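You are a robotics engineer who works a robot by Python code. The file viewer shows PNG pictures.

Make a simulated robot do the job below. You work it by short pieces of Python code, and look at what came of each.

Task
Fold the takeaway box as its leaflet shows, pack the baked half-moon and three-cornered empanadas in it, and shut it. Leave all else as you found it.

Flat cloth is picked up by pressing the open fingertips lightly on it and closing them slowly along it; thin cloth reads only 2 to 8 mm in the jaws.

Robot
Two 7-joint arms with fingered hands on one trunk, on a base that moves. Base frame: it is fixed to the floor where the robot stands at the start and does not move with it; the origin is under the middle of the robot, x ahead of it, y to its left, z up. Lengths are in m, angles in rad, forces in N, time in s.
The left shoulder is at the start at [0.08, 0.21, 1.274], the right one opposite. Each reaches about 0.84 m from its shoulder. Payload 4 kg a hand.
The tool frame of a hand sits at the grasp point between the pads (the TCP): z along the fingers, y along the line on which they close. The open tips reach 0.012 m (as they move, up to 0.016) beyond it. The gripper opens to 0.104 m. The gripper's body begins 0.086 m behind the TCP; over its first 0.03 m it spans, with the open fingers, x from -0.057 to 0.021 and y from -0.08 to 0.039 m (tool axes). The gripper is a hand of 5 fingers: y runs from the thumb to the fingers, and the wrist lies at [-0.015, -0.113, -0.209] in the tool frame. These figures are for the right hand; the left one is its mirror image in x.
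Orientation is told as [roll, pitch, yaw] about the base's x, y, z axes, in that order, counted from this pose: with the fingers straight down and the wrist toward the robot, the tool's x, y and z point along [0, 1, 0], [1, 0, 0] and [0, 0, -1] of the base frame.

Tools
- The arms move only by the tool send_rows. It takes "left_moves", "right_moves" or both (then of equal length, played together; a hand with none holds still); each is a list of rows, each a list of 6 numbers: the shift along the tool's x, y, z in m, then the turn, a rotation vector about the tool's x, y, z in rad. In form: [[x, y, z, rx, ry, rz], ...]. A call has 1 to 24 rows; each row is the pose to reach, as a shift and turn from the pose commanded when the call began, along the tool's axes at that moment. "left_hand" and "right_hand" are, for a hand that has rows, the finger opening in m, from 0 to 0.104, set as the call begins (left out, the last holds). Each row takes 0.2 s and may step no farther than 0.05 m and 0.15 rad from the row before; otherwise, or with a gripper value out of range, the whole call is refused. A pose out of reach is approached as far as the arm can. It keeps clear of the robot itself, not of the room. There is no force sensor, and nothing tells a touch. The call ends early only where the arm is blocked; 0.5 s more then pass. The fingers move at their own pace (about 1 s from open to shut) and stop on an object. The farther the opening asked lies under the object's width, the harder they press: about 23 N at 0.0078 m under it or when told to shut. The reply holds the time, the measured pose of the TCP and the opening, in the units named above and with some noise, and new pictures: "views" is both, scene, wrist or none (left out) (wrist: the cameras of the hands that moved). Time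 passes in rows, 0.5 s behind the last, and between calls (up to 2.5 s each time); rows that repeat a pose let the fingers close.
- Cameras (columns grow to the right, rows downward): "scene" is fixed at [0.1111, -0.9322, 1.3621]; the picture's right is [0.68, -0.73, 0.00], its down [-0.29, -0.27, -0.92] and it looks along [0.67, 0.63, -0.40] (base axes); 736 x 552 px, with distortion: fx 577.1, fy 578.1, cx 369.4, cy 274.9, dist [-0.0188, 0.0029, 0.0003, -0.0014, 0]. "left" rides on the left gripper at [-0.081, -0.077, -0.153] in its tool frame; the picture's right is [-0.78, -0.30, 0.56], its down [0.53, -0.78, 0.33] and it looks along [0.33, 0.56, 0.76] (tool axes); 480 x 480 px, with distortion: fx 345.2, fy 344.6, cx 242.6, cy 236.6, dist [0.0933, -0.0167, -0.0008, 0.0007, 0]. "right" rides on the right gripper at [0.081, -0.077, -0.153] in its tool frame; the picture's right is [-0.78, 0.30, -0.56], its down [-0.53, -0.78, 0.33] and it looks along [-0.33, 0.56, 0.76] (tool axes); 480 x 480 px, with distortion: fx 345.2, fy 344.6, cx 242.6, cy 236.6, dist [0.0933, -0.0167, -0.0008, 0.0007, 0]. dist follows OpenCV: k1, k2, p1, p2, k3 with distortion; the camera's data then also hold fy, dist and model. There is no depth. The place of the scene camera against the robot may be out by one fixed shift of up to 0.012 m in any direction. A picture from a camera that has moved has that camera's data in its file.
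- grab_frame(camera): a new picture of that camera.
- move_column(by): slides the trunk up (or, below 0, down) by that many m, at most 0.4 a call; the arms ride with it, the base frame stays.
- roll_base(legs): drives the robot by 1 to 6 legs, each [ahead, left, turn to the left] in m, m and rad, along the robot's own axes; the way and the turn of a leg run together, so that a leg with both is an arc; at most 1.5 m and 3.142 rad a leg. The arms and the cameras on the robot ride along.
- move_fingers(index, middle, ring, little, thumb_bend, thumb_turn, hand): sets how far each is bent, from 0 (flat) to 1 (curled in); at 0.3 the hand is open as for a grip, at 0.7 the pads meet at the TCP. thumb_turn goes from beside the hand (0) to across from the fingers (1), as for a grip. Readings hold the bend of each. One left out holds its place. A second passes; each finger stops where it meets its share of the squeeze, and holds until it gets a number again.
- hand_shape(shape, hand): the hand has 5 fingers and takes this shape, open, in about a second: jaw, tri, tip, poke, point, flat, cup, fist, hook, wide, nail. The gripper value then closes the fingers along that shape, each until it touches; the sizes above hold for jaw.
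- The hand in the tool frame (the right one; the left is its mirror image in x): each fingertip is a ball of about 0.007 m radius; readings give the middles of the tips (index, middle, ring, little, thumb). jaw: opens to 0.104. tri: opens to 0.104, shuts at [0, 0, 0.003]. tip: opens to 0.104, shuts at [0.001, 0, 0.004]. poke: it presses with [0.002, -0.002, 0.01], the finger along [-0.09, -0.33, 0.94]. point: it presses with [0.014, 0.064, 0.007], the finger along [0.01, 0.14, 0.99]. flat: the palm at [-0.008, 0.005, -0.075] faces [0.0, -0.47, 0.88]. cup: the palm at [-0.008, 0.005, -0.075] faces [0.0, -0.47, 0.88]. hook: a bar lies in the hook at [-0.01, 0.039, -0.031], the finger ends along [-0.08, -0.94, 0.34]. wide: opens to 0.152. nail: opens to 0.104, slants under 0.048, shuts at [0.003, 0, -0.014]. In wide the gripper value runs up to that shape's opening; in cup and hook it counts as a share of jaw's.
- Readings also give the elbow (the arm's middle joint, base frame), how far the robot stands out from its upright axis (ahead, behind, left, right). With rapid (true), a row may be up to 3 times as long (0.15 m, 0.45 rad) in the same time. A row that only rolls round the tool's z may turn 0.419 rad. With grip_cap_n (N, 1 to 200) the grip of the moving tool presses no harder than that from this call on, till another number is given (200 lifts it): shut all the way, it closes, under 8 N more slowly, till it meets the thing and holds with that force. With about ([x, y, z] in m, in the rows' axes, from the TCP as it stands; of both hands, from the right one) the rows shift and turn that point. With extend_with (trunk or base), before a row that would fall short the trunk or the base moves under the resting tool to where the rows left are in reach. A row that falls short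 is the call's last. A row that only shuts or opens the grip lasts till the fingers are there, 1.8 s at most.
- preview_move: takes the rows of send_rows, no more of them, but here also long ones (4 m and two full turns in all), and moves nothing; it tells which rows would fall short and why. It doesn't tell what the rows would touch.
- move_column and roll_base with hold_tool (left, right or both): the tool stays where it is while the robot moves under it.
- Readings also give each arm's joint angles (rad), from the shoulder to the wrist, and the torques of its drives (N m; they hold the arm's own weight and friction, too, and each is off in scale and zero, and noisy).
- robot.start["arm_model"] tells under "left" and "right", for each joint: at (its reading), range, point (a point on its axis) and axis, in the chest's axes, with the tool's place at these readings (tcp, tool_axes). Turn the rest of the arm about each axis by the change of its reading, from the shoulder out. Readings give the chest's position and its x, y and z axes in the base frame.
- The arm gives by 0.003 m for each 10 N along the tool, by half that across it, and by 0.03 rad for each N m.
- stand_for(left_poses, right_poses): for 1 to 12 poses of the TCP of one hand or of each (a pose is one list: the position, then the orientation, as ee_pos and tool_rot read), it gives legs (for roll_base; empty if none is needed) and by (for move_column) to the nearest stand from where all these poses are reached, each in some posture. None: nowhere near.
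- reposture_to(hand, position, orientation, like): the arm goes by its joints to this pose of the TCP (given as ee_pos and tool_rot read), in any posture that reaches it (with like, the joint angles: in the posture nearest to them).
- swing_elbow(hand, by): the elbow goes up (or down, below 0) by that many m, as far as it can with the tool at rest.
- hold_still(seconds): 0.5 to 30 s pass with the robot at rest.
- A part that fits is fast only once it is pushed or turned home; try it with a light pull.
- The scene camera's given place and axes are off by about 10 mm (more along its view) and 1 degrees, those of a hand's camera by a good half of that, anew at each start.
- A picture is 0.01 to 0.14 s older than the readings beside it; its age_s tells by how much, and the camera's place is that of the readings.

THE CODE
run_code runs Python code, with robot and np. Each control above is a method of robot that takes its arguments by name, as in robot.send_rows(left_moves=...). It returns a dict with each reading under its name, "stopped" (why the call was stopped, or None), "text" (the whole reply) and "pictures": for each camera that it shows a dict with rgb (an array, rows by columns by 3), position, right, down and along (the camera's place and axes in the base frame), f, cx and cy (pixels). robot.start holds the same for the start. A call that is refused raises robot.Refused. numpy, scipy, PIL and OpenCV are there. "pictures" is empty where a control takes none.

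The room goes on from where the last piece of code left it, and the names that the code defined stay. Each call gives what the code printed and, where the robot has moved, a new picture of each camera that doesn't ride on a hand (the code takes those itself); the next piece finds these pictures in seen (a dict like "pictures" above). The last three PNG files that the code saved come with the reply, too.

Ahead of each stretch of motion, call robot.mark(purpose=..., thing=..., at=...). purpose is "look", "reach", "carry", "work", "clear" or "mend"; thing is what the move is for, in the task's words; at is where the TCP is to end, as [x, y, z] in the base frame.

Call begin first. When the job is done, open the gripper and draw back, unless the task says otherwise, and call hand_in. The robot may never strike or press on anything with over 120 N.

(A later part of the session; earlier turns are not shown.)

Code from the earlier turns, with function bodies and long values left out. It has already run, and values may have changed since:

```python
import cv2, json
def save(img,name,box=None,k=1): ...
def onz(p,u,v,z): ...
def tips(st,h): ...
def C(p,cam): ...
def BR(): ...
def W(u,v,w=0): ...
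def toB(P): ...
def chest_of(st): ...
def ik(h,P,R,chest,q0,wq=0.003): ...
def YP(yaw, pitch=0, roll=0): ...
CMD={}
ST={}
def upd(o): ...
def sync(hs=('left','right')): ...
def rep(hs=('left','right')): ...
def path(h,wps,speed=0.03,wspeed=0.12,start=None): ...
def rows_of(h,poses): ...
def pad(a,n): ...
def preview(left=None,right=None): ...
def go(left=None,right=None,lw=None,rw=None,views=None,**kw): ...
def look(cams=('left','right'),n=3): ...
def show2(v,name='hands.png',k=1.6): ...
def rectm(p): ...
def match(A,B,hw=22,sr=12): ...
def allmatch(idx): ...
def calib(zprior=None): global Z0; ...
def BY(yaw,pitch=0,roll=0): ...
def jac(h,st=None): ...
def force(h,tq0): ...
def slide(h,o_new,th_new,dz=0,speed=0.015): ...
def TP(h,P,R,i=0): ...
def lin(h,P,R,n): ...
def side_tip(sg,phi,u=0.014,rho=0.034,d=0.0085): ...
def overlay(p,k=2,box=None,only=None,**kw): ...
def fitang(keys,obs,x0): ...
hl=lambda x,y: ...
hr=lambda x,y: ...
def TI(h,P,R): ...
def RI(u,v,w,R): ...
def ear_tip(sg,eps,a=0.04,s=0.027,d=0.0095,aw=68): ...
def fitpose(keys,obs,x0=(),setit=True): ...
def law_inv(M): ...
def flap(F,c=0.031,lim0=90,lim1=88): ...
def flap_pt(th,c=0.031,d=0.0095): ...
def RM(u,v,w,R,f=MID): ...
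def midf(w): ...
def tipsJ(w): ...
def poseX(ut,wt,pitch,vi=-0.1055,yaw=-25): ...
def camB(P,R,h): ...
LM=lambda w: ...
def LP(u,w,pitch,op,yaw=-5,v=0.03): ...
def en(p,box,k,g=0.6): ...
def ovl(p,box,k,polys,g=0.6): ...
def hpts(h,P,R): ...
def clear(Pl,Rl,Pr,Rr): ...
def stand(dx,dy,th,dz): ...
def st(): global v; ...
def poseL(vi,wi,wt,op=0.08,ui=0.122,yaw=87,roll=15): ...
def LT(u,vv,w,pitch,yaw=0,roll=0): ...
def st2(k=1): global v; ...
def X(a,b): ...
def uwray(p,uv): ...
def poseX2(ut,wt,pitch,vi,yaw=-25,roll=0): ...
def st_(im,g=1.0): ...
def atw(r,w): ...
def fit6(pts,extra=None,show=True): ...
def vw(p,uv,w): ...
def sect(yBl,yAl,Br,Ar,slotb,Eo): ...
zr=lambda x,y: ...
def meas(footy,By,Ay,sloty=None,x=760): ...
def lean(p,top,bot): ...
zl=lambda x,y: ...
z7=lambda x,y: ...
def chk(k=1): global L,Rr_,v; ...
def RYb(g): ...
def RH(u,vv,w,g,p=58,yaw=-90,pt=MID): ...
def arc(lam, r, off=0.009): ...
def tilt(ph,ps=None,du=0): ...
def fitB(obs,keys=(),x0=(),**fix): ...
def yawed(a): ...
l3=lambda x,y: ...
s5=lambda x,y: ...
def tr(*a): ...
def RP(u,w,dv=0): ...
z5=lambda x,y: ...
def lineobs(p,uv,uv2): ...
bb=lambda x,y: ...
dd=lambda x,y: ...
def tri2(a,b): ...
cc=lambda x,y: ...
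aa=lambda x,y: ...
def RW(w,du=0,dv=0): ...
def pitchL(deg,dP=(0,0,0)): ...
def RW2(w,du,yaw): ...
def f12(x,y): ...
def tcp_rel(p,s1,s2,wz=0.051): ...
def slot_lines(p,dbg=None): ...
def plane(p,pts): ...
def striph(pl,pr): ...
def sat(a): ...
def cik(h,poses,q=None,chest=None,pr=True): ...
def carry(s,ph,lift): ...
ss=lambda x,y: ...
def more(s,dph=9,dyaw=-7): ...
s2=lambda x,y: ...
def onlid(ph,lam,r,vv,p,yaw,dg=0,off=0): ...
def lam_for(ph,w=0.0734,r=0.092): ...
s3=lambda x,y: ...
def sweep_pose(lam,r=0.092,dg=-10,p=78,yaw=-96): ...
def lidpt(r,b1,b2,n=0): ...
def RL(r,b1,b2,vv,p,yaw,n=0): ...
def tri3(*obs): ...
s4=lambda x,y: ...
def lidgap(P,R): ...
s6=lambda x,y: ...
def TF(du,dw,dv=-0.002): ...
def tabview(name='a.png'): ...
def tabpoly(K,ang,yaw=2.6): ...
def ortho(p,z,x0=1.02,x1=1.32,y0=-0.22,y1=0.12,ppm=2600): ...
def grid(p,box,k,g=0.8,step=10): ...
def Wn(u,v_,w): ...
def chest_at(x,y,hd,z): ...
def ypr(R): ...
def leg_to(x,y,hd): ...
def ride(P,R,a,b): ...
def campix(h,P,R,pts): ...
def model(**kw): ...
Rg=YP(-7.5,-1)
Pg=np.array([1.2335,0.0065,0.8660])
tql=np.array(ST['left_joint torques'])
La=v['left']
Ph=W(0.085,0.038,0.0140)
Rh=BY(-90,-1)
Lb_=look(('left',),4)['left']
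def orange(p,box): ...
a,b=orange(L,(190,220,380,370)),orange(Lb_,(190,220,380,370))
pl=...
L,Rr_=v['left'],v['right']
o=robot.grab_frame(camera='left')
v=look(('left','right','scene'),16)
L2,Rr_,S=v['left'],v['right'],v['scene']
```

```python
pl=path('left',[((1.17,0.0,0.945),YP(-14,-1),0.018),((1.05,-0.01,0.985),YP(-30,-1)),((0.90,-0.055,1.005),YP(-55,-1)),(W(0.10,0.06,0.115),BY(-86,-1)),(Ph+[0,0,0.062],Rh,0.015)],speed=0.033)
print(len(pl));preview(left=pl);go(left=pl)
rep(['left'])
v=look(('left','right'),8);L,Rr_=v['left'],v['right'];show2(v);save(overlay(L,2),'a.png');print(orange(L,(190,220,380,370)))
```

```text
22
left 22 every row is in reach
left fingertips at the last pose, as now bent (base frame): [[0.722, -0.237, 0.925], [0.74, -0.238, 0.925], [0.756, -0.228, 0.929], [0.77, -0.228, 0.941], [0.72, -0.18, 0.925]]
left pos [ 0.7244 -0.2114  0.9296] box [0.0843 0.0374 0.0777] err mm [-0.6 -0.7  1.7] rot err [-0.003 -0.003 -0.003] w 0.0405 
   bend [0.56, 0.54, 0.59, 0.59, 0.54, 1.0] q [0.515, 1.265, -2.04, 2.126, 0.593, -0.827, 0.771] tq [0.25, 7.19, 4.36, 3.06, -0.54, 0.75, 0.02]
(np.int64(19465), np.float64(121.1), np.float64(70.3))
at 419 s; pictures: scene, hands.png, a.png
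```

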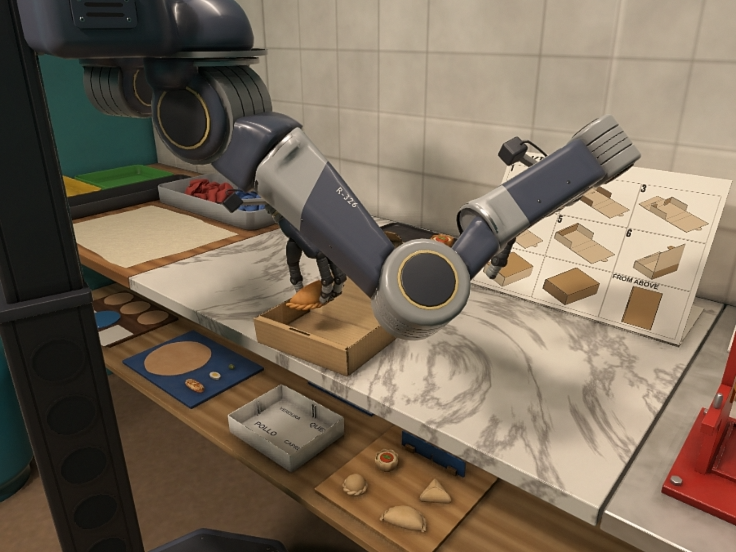

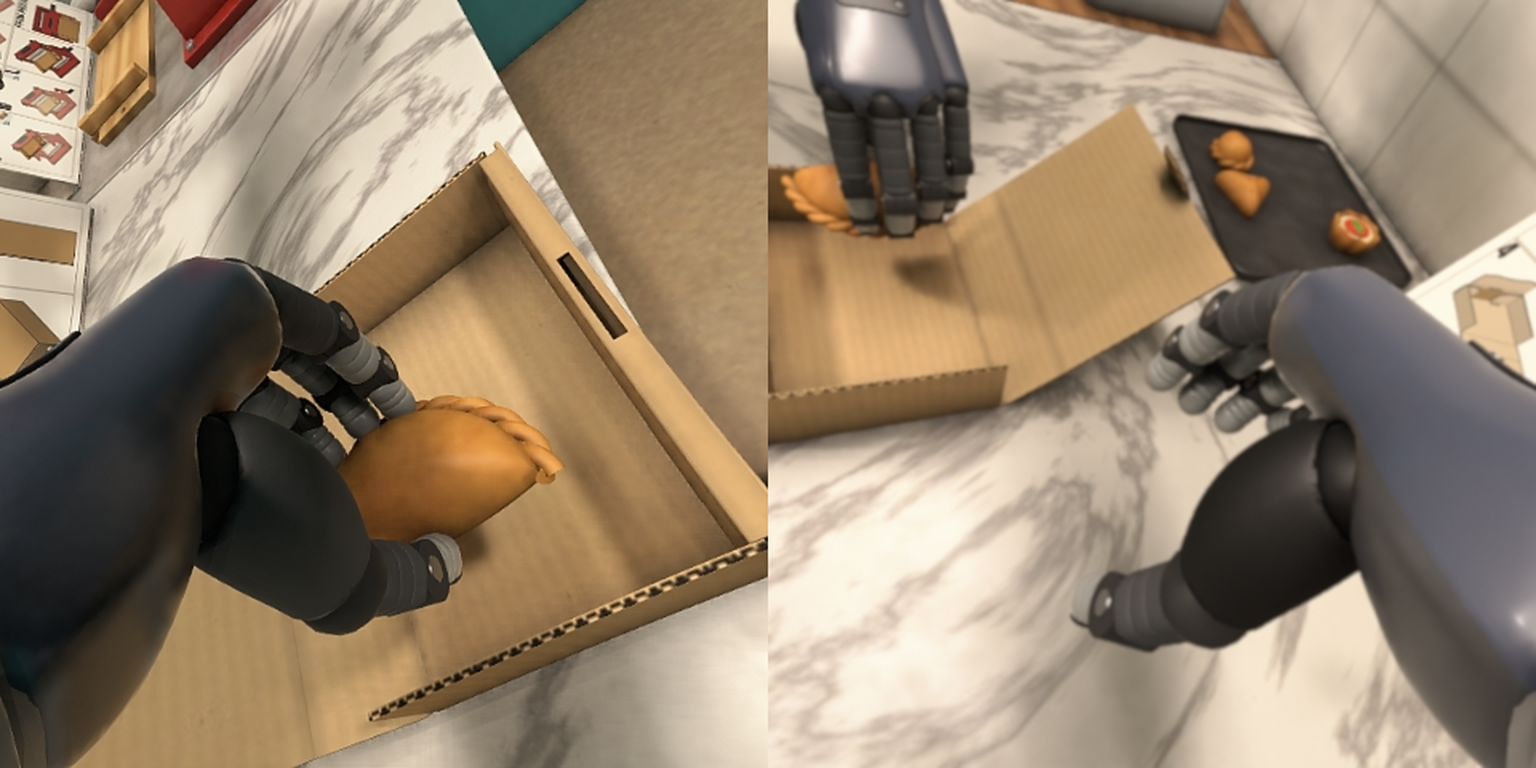

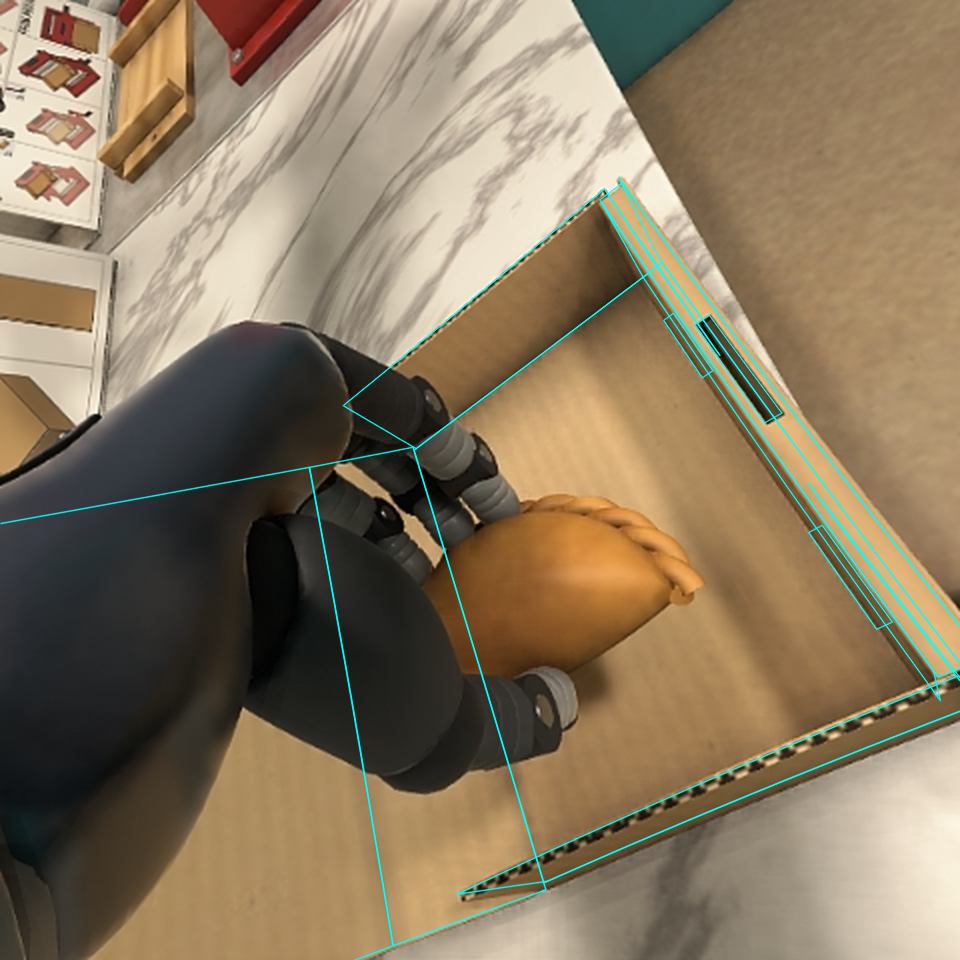

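```python
Pe,res_=tri3((L,(347,293)),(Rr_,(9.5,113)));print(toB(Pe),toB(ST['left_ee_pos']),res_)
Ph=W(0.081,0.043,0.0185)
robot.mark(purpose='carry',thing='half-moon empanada',at=Ph.round(3).tolist())
pl=path('left',[(Ph+[0,0,0.014],Rh,0.016),(Ph,Rh,0.006)])
go(left=pl);rep(['left'])
La=look(('left','right'),4)
go(left=[CMD['left']]*2,lw=0.060)
rep(['left'])
v=look(('left','right'),8);L,Rr_=v['left'],v['right'];show2(La,'a.png');show2(v)
```

```text
[0.0385 0.0582 0.0648] [0.0843 0.0374 0.0777] [[0.1, -0.1], [0.1, 0.1]]
left pos [ 0.7206 -0.2065  0.8695] box [0.0812 0.0428 0.0176] err mm [ 0.3 -0.2 -0.9] rot err [-0.003 -0.002 -0.003] w 0.0405 
   bend [0.56, 0.54, 0.59, 0.59, 0.54, 1.0] q [0.572, 1.11, -2.185, 2.012, 0.403, -0.742, 0.757] tq [-1.03, 6.87, 4.06, 3.56, -0.44, 0.73, 0.02]
left pos [ 0.7205 -0.2068  0.8698] box [0.0811 0.0425 0.0179] err mm [ 0.2 -0.5 -0.6] rot err [-0.001 -0.003 -0.003] w 0.0589 
   bend [0.47, 0.47, 0.47, 0.46, 0.49, 0.99] q [0.571, 1.11, -2.185, 2.012, 0.403, -0.744, 0.757] tq [-0.2, 6.98, 4.09, 3.75, -0.41, 0.59, 0.02]
at 422 s; pictures: scene, a.png, hands.png
```

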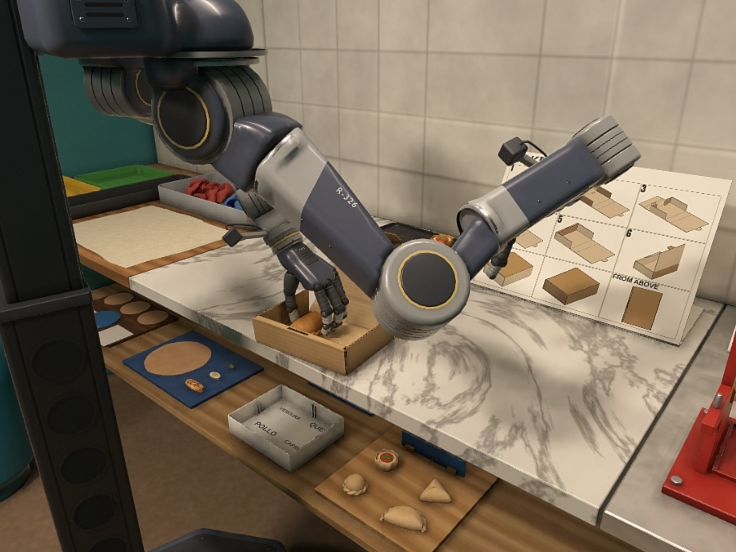

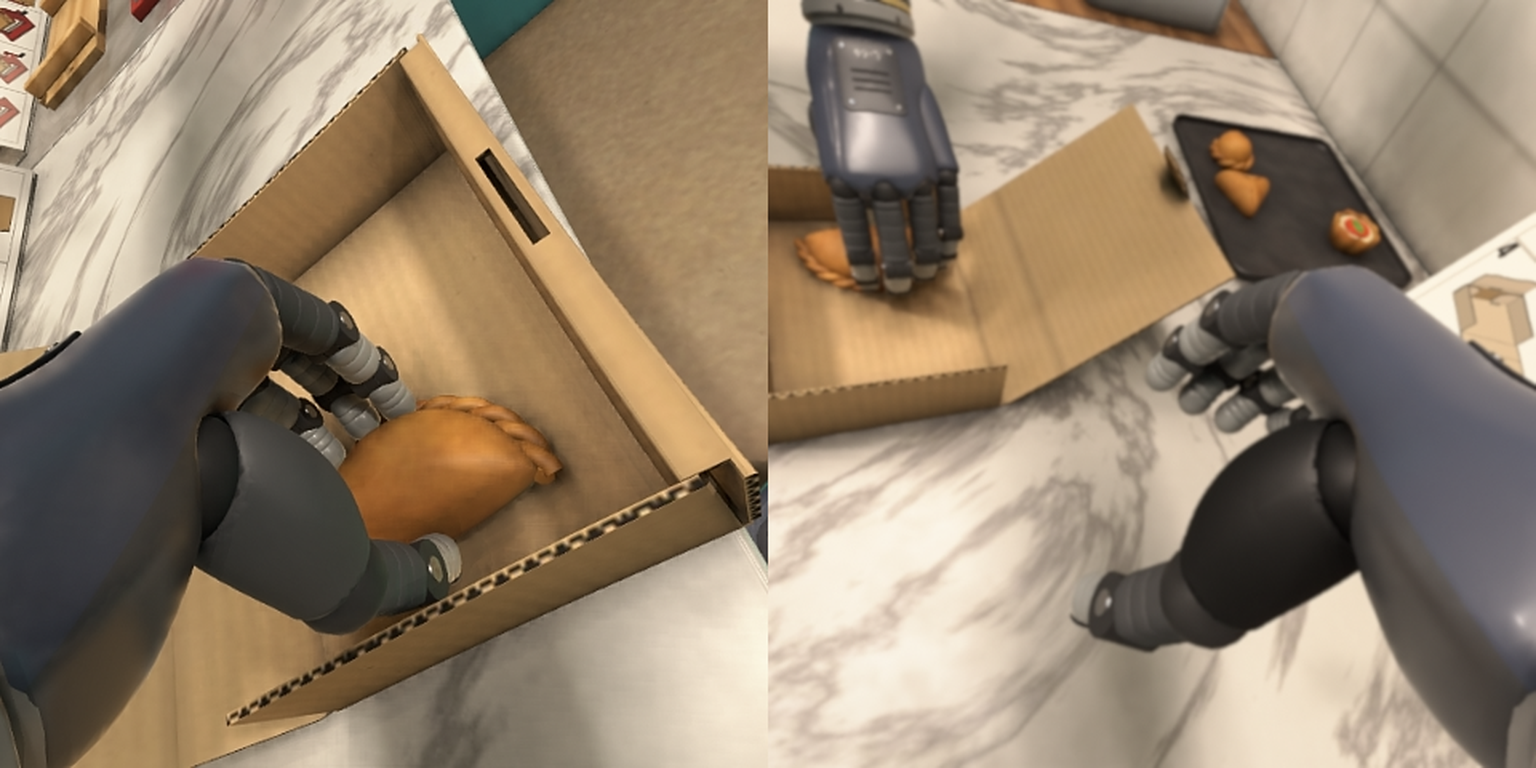

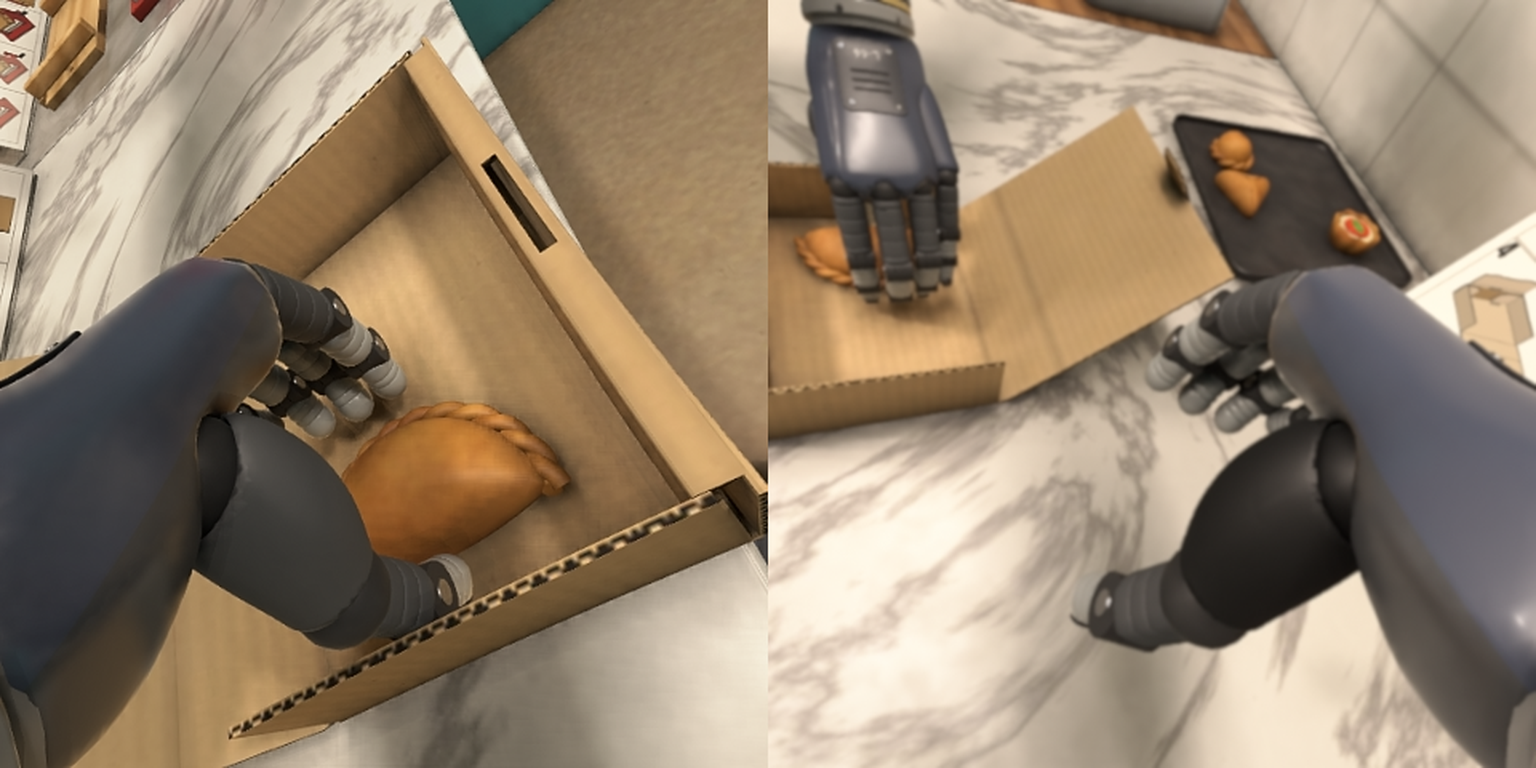

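```python
Rg=YP(21,0);Pg=np.array([1.110,-0.0628,0.8652])
robot.mark(purpose='clear',thing='half-moon empanada',at=W(0.085,0.04,0.085).round(3).tolist())
pl1=path('left',[(W(0.081,0.0405,0.030),Rh,0.007),(W(0.083,0.039,0.085),Rh,0.025)])
go(left=pl1)
Lbox=look(('left',),4)['left']
robot.mark(purpose='reach',thing='three-cornered empanada',at=Pg.round(3).tolist())
pl=path('left',[(W(0.14,0.075,0.135),BY(-72,0)),((0.92,-0.075,1.015),YP(-30,0)),((1.06,-0.055,0.985),YP(8,0)),(Pg+[-0.001,0,0.038],Rg,0.025)],speed=0.04,wspeed=0.135)
print(len(pl));preview(left=pl);go(left=pl,lw=0.074)
rep(['left']);print(tips(ST,'left'))
v=look(('left','right'),10);L,Rr_=v['left'],v['right'];show2(v)
im=ortho(L,0.860,x0=1.04,x1=1.19,y0=-0.13,y1=0.03,ppm=6000)
for t in tips(ST,'left'): cv2.circle(im,(int((0.03-t[1])*6000),int((1.19-t[0])*6000)),42,(255,0,0),1)
save(im,'a.png');save(overlay(Lbox,2),'b.png')
```

```text
16
left 16 every row is in reach
left fingertips at the last pose, as now bent (base frame): [[1.145, -0.055, 0.9], [1.139, -0.039, 0.9], [1.134, -0.023, 0.904], [1.13, -0.008, 0.916], [1.073, -0.076, 0.901]]
left pos [ 1.1091 -0.0615  0.9009] box [0.4868 0.1292 0.049 ] err mm [ 0.1  1.3 -2.3] rot err [0.001 0.003 0.001] w 0.0766 
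   bend [0.42, 0.41, 0.42, 0.42, 0.4, 0.99] q [0.489, 1.265, -1.733, 1.189, 0.67, -1.237, 1.562] tq [-0.55, 13.6, 4.98, 0.69, -0.72, -0.03, 0.02]
[[ 1.1523 -0.0522  0.8971]
 [ 1.1464 -0.0355  0.8972]
 [ 1.1403 -0.0193  0.9001]
 [ 1.1366 -0.0049  0.915 ]
 [ 1.0663 -0.0769  0.8975]]
at 428 s; pictures: scene, hands.png, a.png, b.png
```

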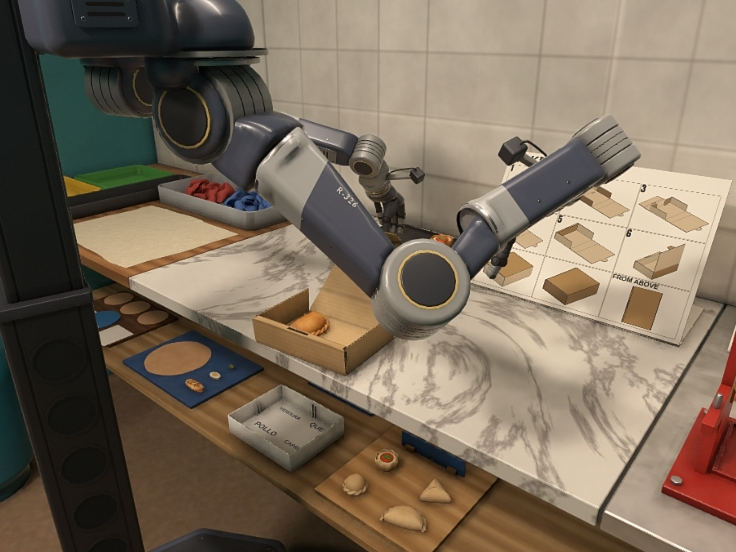

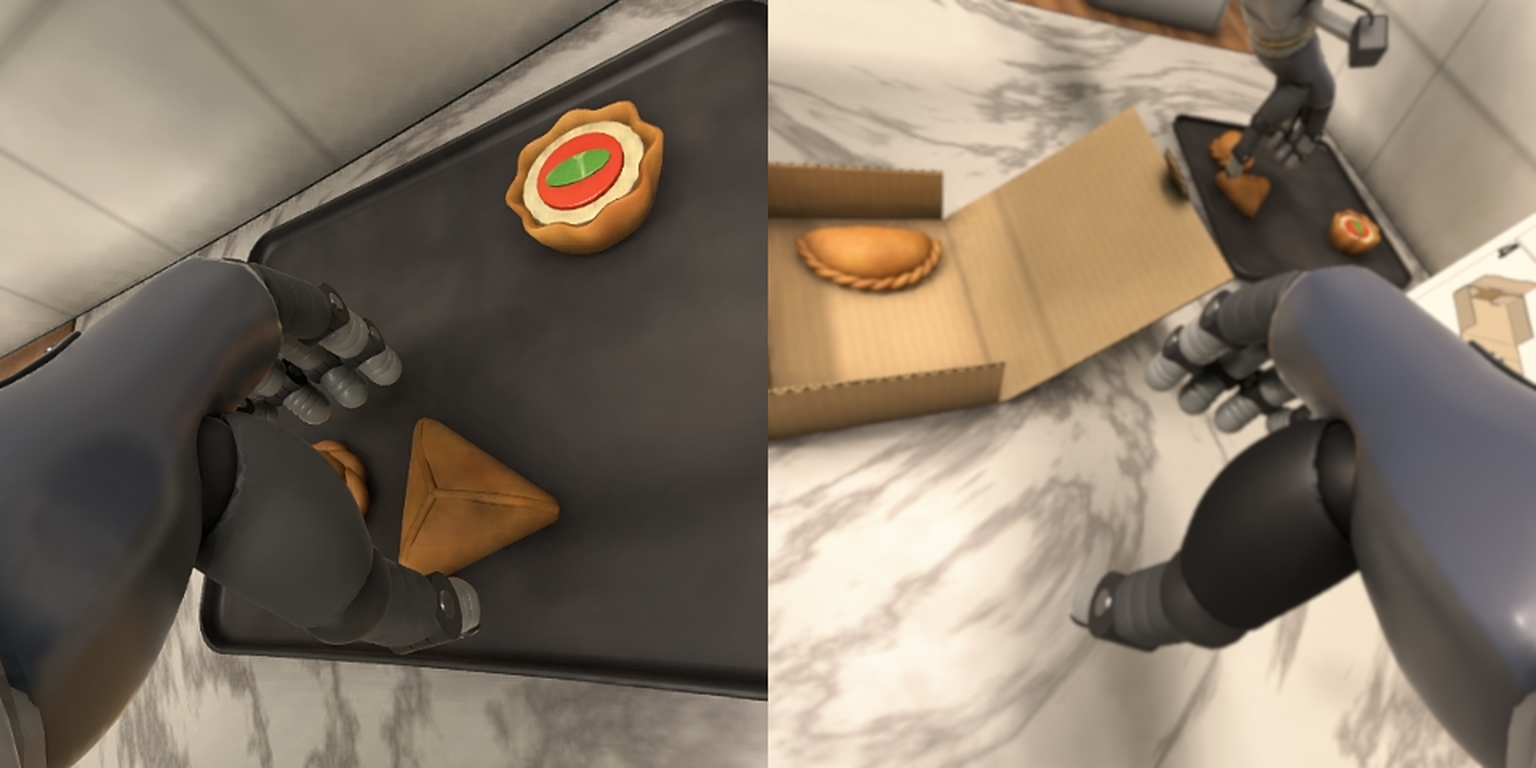

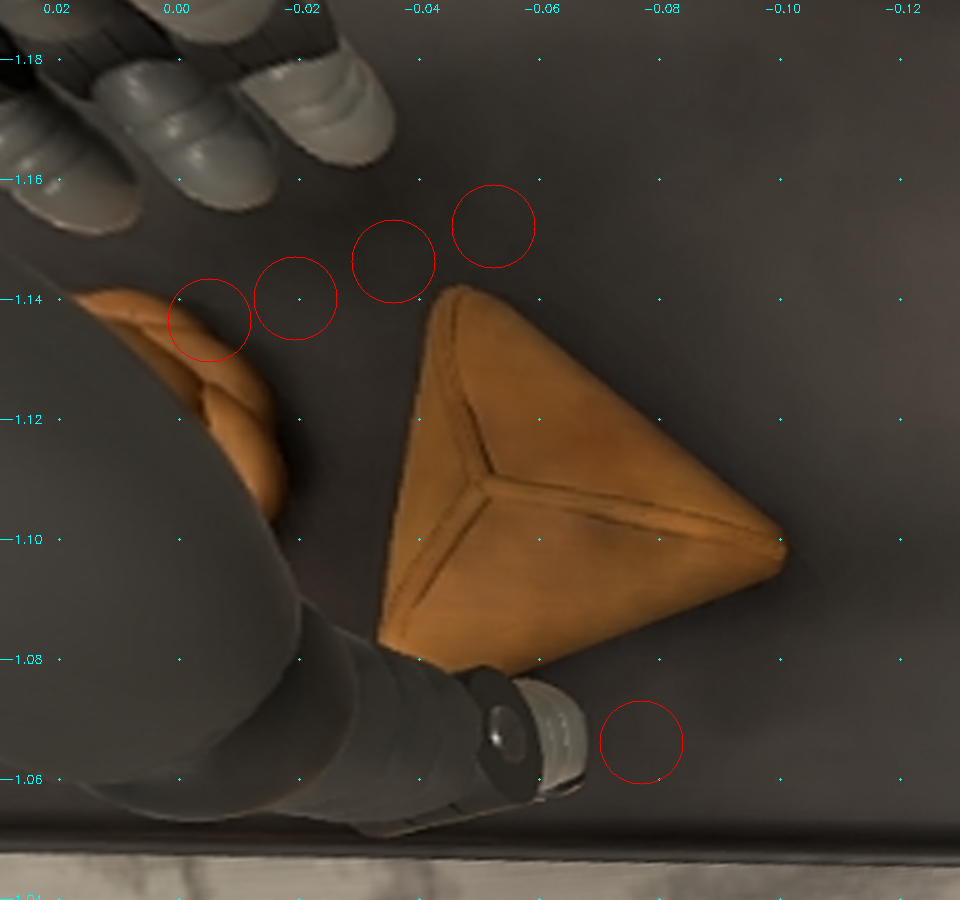

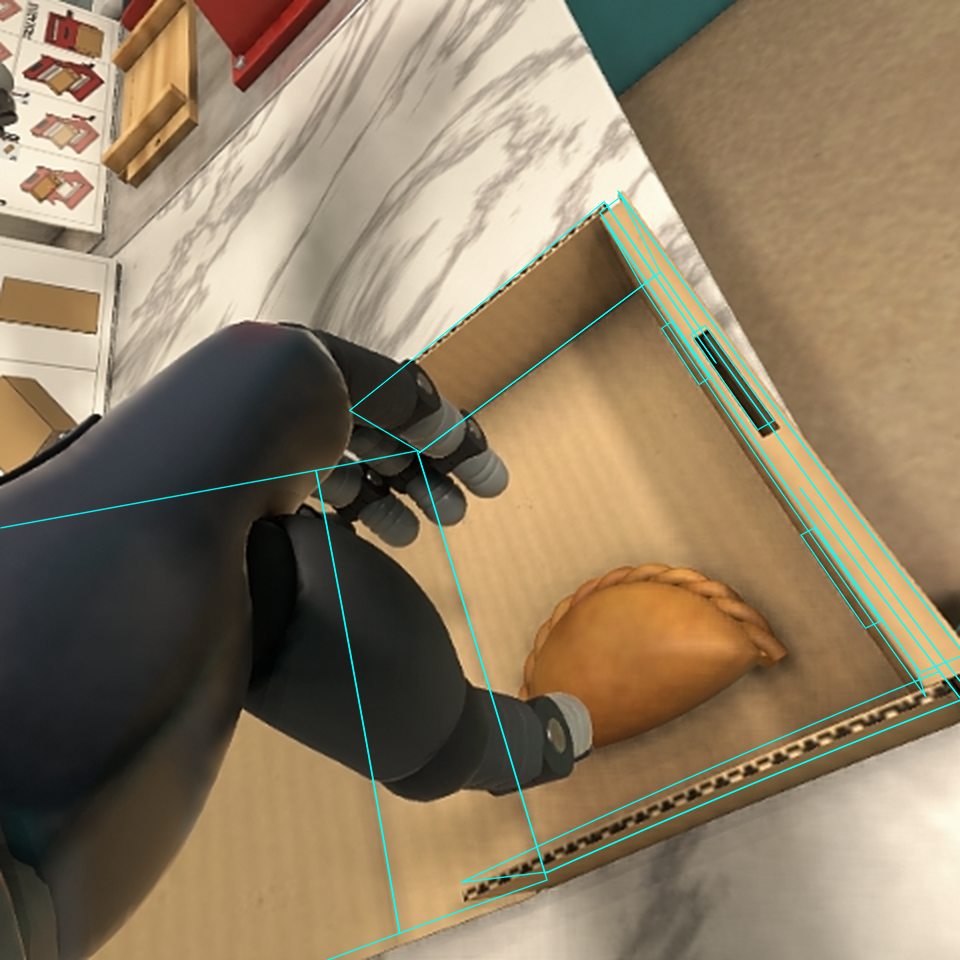

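```python
Pg=np.array([1.1115,-0.0612,0.8652])
pl=path('left',[(Pg+[0,0,0.012],Rg,0.013),(Pg,Rg,0.006)])
go(left=pl)
rep(['left']);print(tips(ST,'left'))
La=look(('left',),6)['left']
if not ST['stopped']:
    go(left=[CMD['left']]*2,lw=0.0,grip_cap_n=5)
rep(['left']);print(tips(ST,'left'))
v=look(('left','right'),8);L,Rr_=v['left'],v['right']
save(np.hstack([en(La,(160,180,400,440),3),en(L,(160,180,400,440),3)]),'a.png');save(en(Rr_,(240,40,400,180),5),'b.png')
```

```text
left pos [ 1.1105 -0.0616  0.8664] box [0.4882 0.1288 0.0145] err mm [-1.  -0.4  1.2] rot err [0.001 0.003 0.003] w 0.0765 
   bend [0.42, 0.42, 0.42, 0.42, 0.4, 0.99] q [0.461, 1.206, -1.765, 1.105, 0.628, -1.166, 1.583] tq [-0.52, 13.2, 3.9, 0.61, -0.45, 0.05, 0.06]
[[ 1.1536 -0.0523  0.8626]
 [ 1.1478 -0.0355  0.8627]
 [ 1.1416 -0.0193  0.8656]
 [ 1.1379 -0.005   0.8805]
 [ 1.0677 -0.0771  0.863 ]]
left pos [ 1.1102 -0.0618  0.866 ] box [0.4878 0.1287 0.0141] err mm [-1.3 -0.6  0.8] rot err [0.001 0.004 0.001] w 0.0484 
   bend [0.54, 0.5, 0.57, 0.57, 0.51, 1.0] q [0.461, 1.206, -1.766, 1.105, 0.628, -1.164, 1.583] tq [-0.53, 12.88, 3.93, 0.69, -0.63, 0.09, -0.01]
[[ 1.1378 -0.0577  0.8612]
 [ 1.1368 -0.0386  0.8614]
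 [ 1.1215 -0.0268  0.8663]
 [ 1.1194 -0.0132  0.8788]
 [ 1.0778 -0.0745  0.8622]]
at 431 s; pictures: scene, a.png, b.png
```

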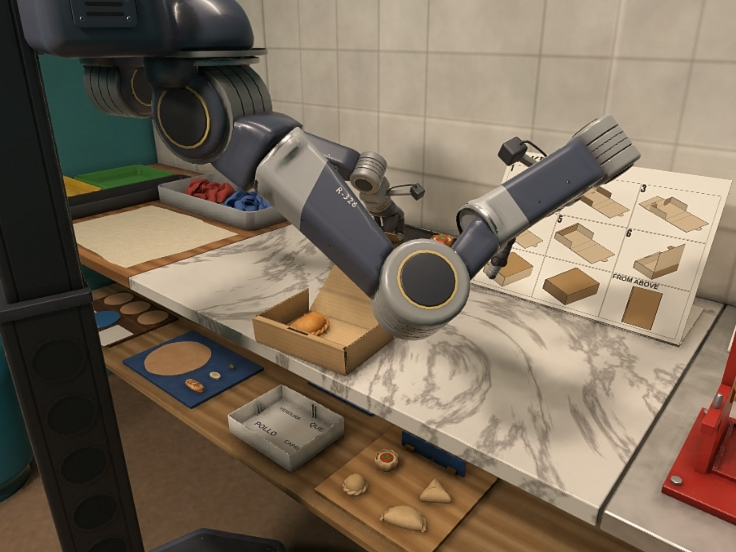

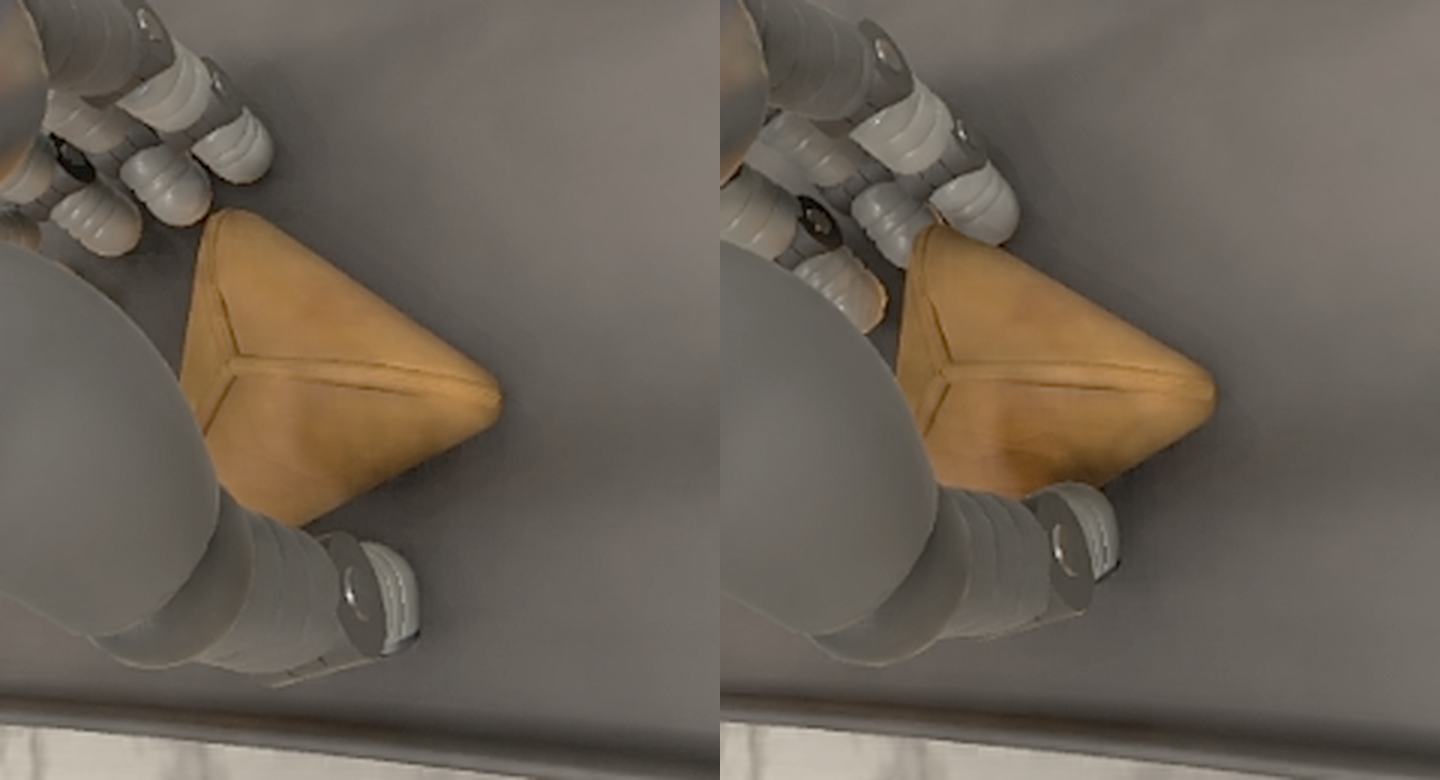

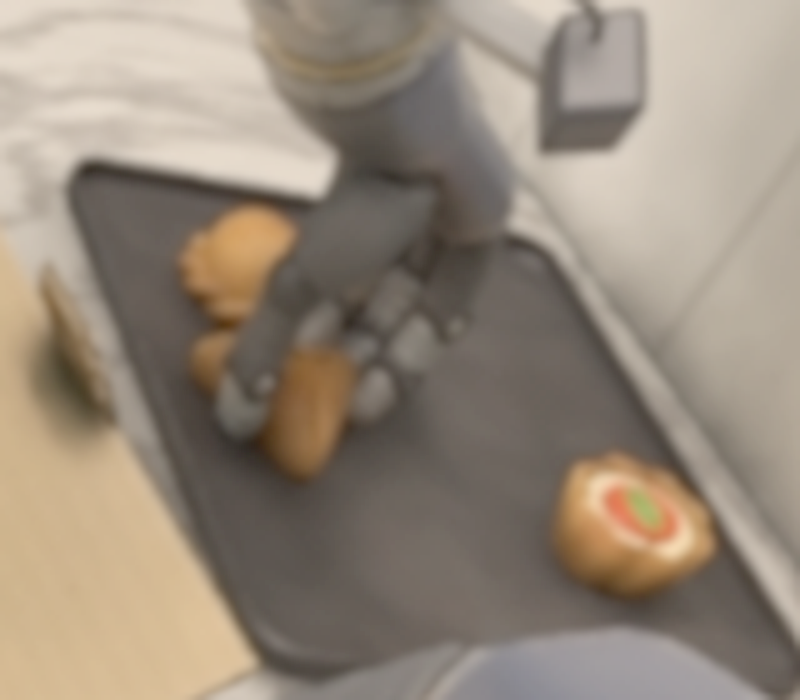

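```python
robot.mark(purpose='carry',thing='three-cornered empanada',at=W(0.07,-0.033,0.016).round(3).tolist())
pl=path('left',[(Pg+[0,0,0.010],Rg,0.005),(Pg+[-0.003,0,0.04],YP(19,0),0.015)])
go(left=pl);rep(['left'])
L0_=L
v=look(('left','right','scene'),10);L,Rr_,S=v['left'],v['right'],v['scene']
save(np.hstack([en(L0_,(160,180,400,440),3),en(L,(160,180,400,440),3)]),'a.png');save(en(Rr_,(240,40,400,180),5),'b.png')
save(grid(Lbox,(215,85,480,460),3,0.8,20),'c.png')
```

```text
left pos [ 1.1077 -0.06    0.9052] box [0.4856 0.1308 0.0533] err mm [-0.8  1.2  0. ] rot err [-0.002  0.    -0.002] w 0.0474 
   bend [0.56, 0.51, 0.58, 0.58, 0.5, 1.0] q [0.517, 1.274, -1.744, 1.218, 0.672, -1.213, 1.534] tq [-0.55, 13.95, 5.18, 0.56, -0.74, 0.18, -0.04]
at 432 s; pictures: scene, a.png, b.png, c.png
```

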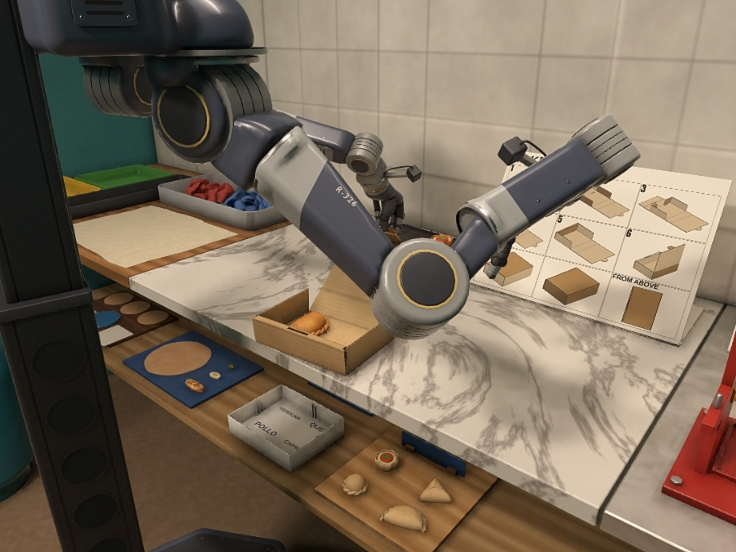

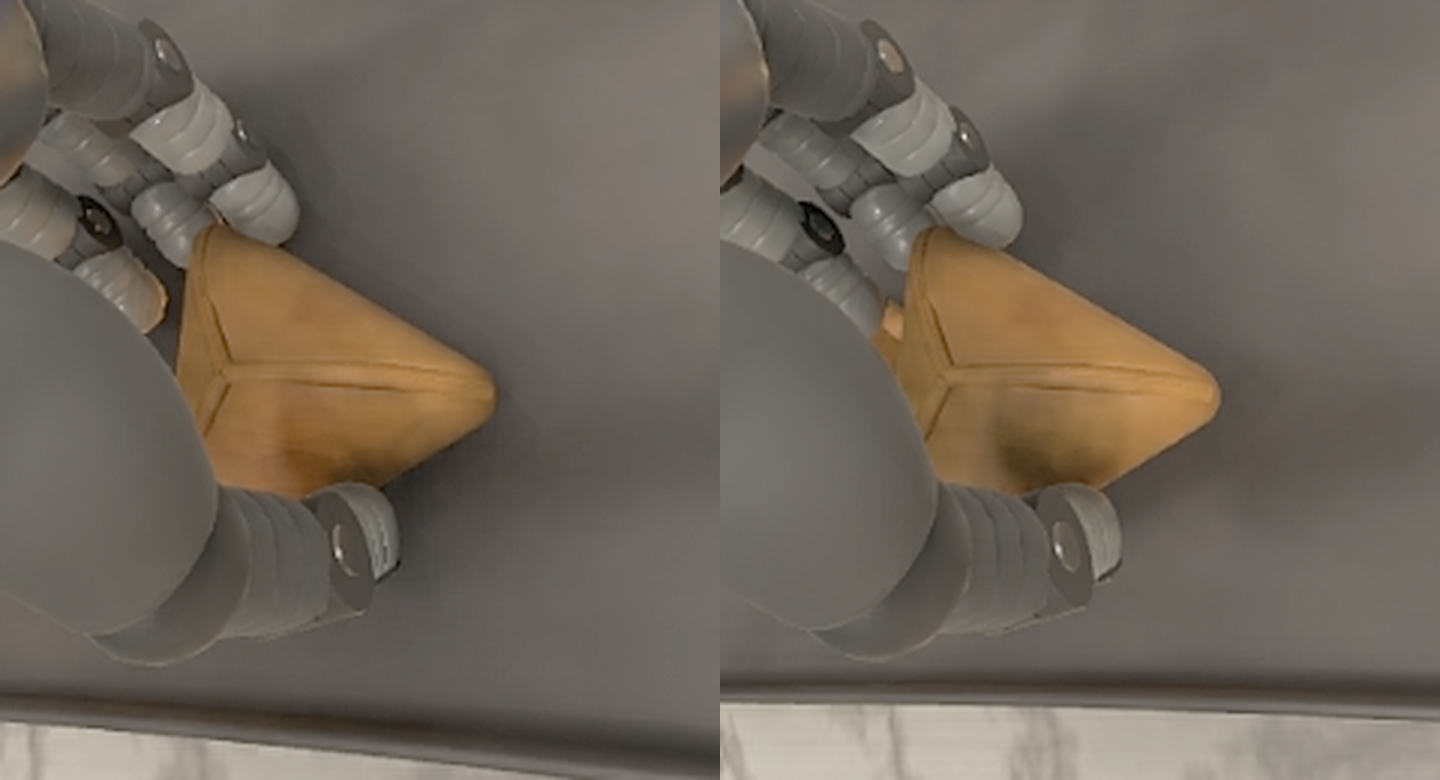

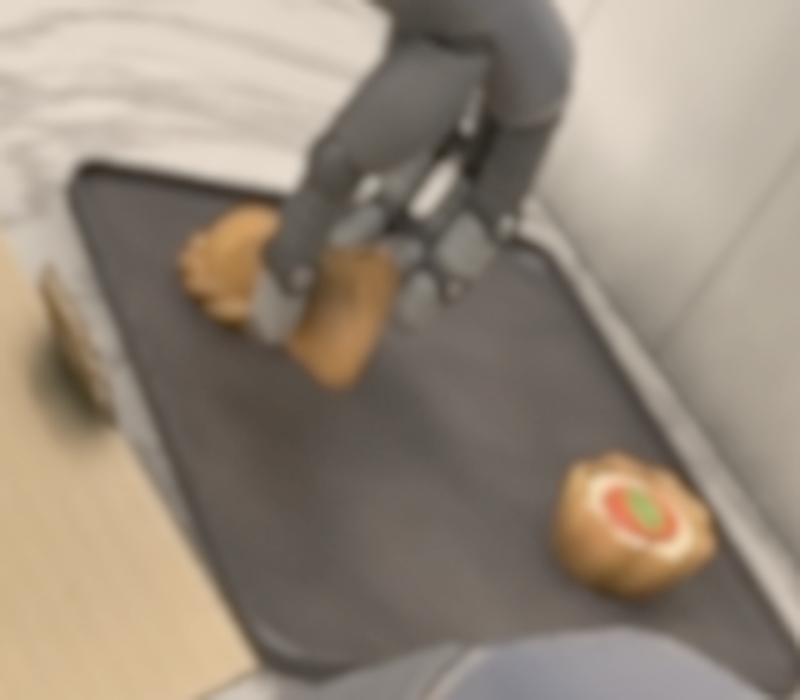

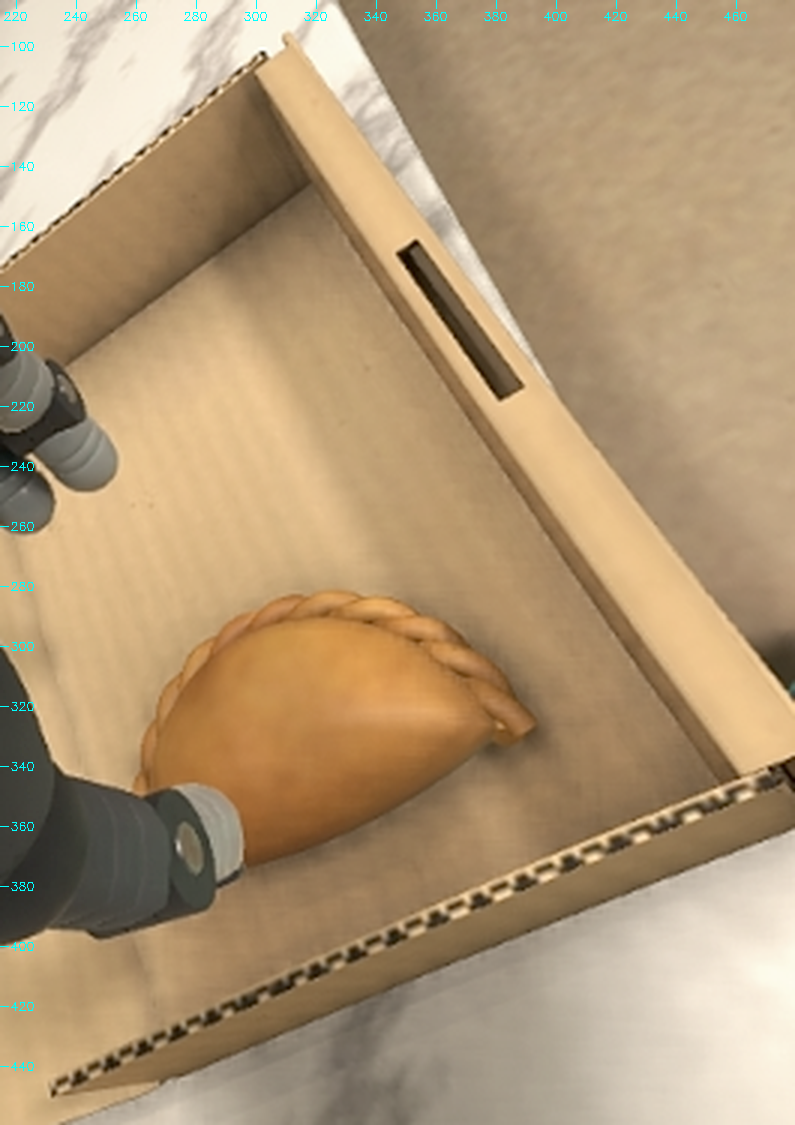

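```python
obs=[(Lbox,'wallL',2,(232,448)),(Lbox,'base',3,(268,445)),(Lbox,'wallR',1,(302.5,103)),(Lbox,'front',2,(310.5,96.5)),(Lbox,'lslot',0,(388.5,213)),(Lbox,'lslot',1,(353,164.5)),(Lbox,'lslot',2,(347,169.5)),(Lbox,'lslot',3,(381.5,218)),(Lbox,'wallL',1,(475,342))]
fitpose(['f1','aL','aR'],obs,[85.8,90,89])
print([toB(onz(C(Lbox,'left'),*uv,0.859))[:2] for uv in [(393,327),(375,302),(350,286),(325,281),(295,292),(270,312),(261,345),(320,366)]])
Ph=W(0.062,-0.035,0.0145);Rh=BY(-72,0)
robot.mark(purpose='carry',thing='three-cornered empanada',at=Ph.round(3).tolist())
pl=path('left',[((1.07,-0.058,0.96),YP(10,0),0.022),((0.93,-0.09,1.02),YP(-22,0)),(W(0.11,0.02,0.135),BY(-62,0)),(Ph+[0,0,0.062],Rh,0.02)],speed=0.036,wspeed=0.13)
print(len(pl));preview(left=pl);go(left=pl)
rep(['left']);print(toB(tips(ST,'left')))
v=look(('left','right'),8);L,Rr_=v['left'],v['right'];show2(v);save(overlay(L,2),'a.png')
```

```text
o [ 0.6468 -0.2576  0.8519] th 8.58 {'f1': np.float64(84.8), 'aL': np.float64(90.5), 'aR': np.float64(88.9)} [-0.9  0.4  4.9 -3.1 -0.6  0.4 -0.8  0.7  0.9  0.3  1.1  0.7 -0.   0.1 -0.4 -0.1 -1.6  1. ]
[array([0.034 , 0.0663]), array([0.0356, 0.0481]), array([0.0445, 0.0309]), array([0.0584, 0.0188]), array([0.0828, 0.0144]), array([0.1081, 0.0181]), array([0.1248, 0.0371]), array([0.0877, 0.0684])]
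19
left 19 every row is in reach
left fingertips at the last pose, as now bent (base frame): [[0.719, -0.309, 0.925], [0.738, -0.306, 0.925], [0.748, -0.291, 0.929], [0.762, -0.286, 0.941], [0.697, -0.251, 0.926]]
left pos [ 0.7122 -0.2828  0.9284] box [ 0.0609 -0.0347  0.0765] err mm [-1.1  0.2  0. ] rot err [-0.002  0.002 -0.005] w 0.0466 
   bend [0.55, 0.51, 0.58, 0.58, 0.54, 1.0] q [0.103, 1.237, -1.923, 1.972, 0.489, -1.148, 1.288] tq [0.15, 9.45, 4.95, 2.6, -0.86, 0.25, 0.01]
[[ 0.0628 -0.0613  0.0726]
 [ 0.0809 -0.0614  0.0727]
 [ 0.095  -0.0478  0.077 ]
 [ 0.1093 -0.0454  0.0885]
 [ 0.0494 -0.0014  0.0737]]
at 436 s; pictures: scene, hands.png, a.png
```

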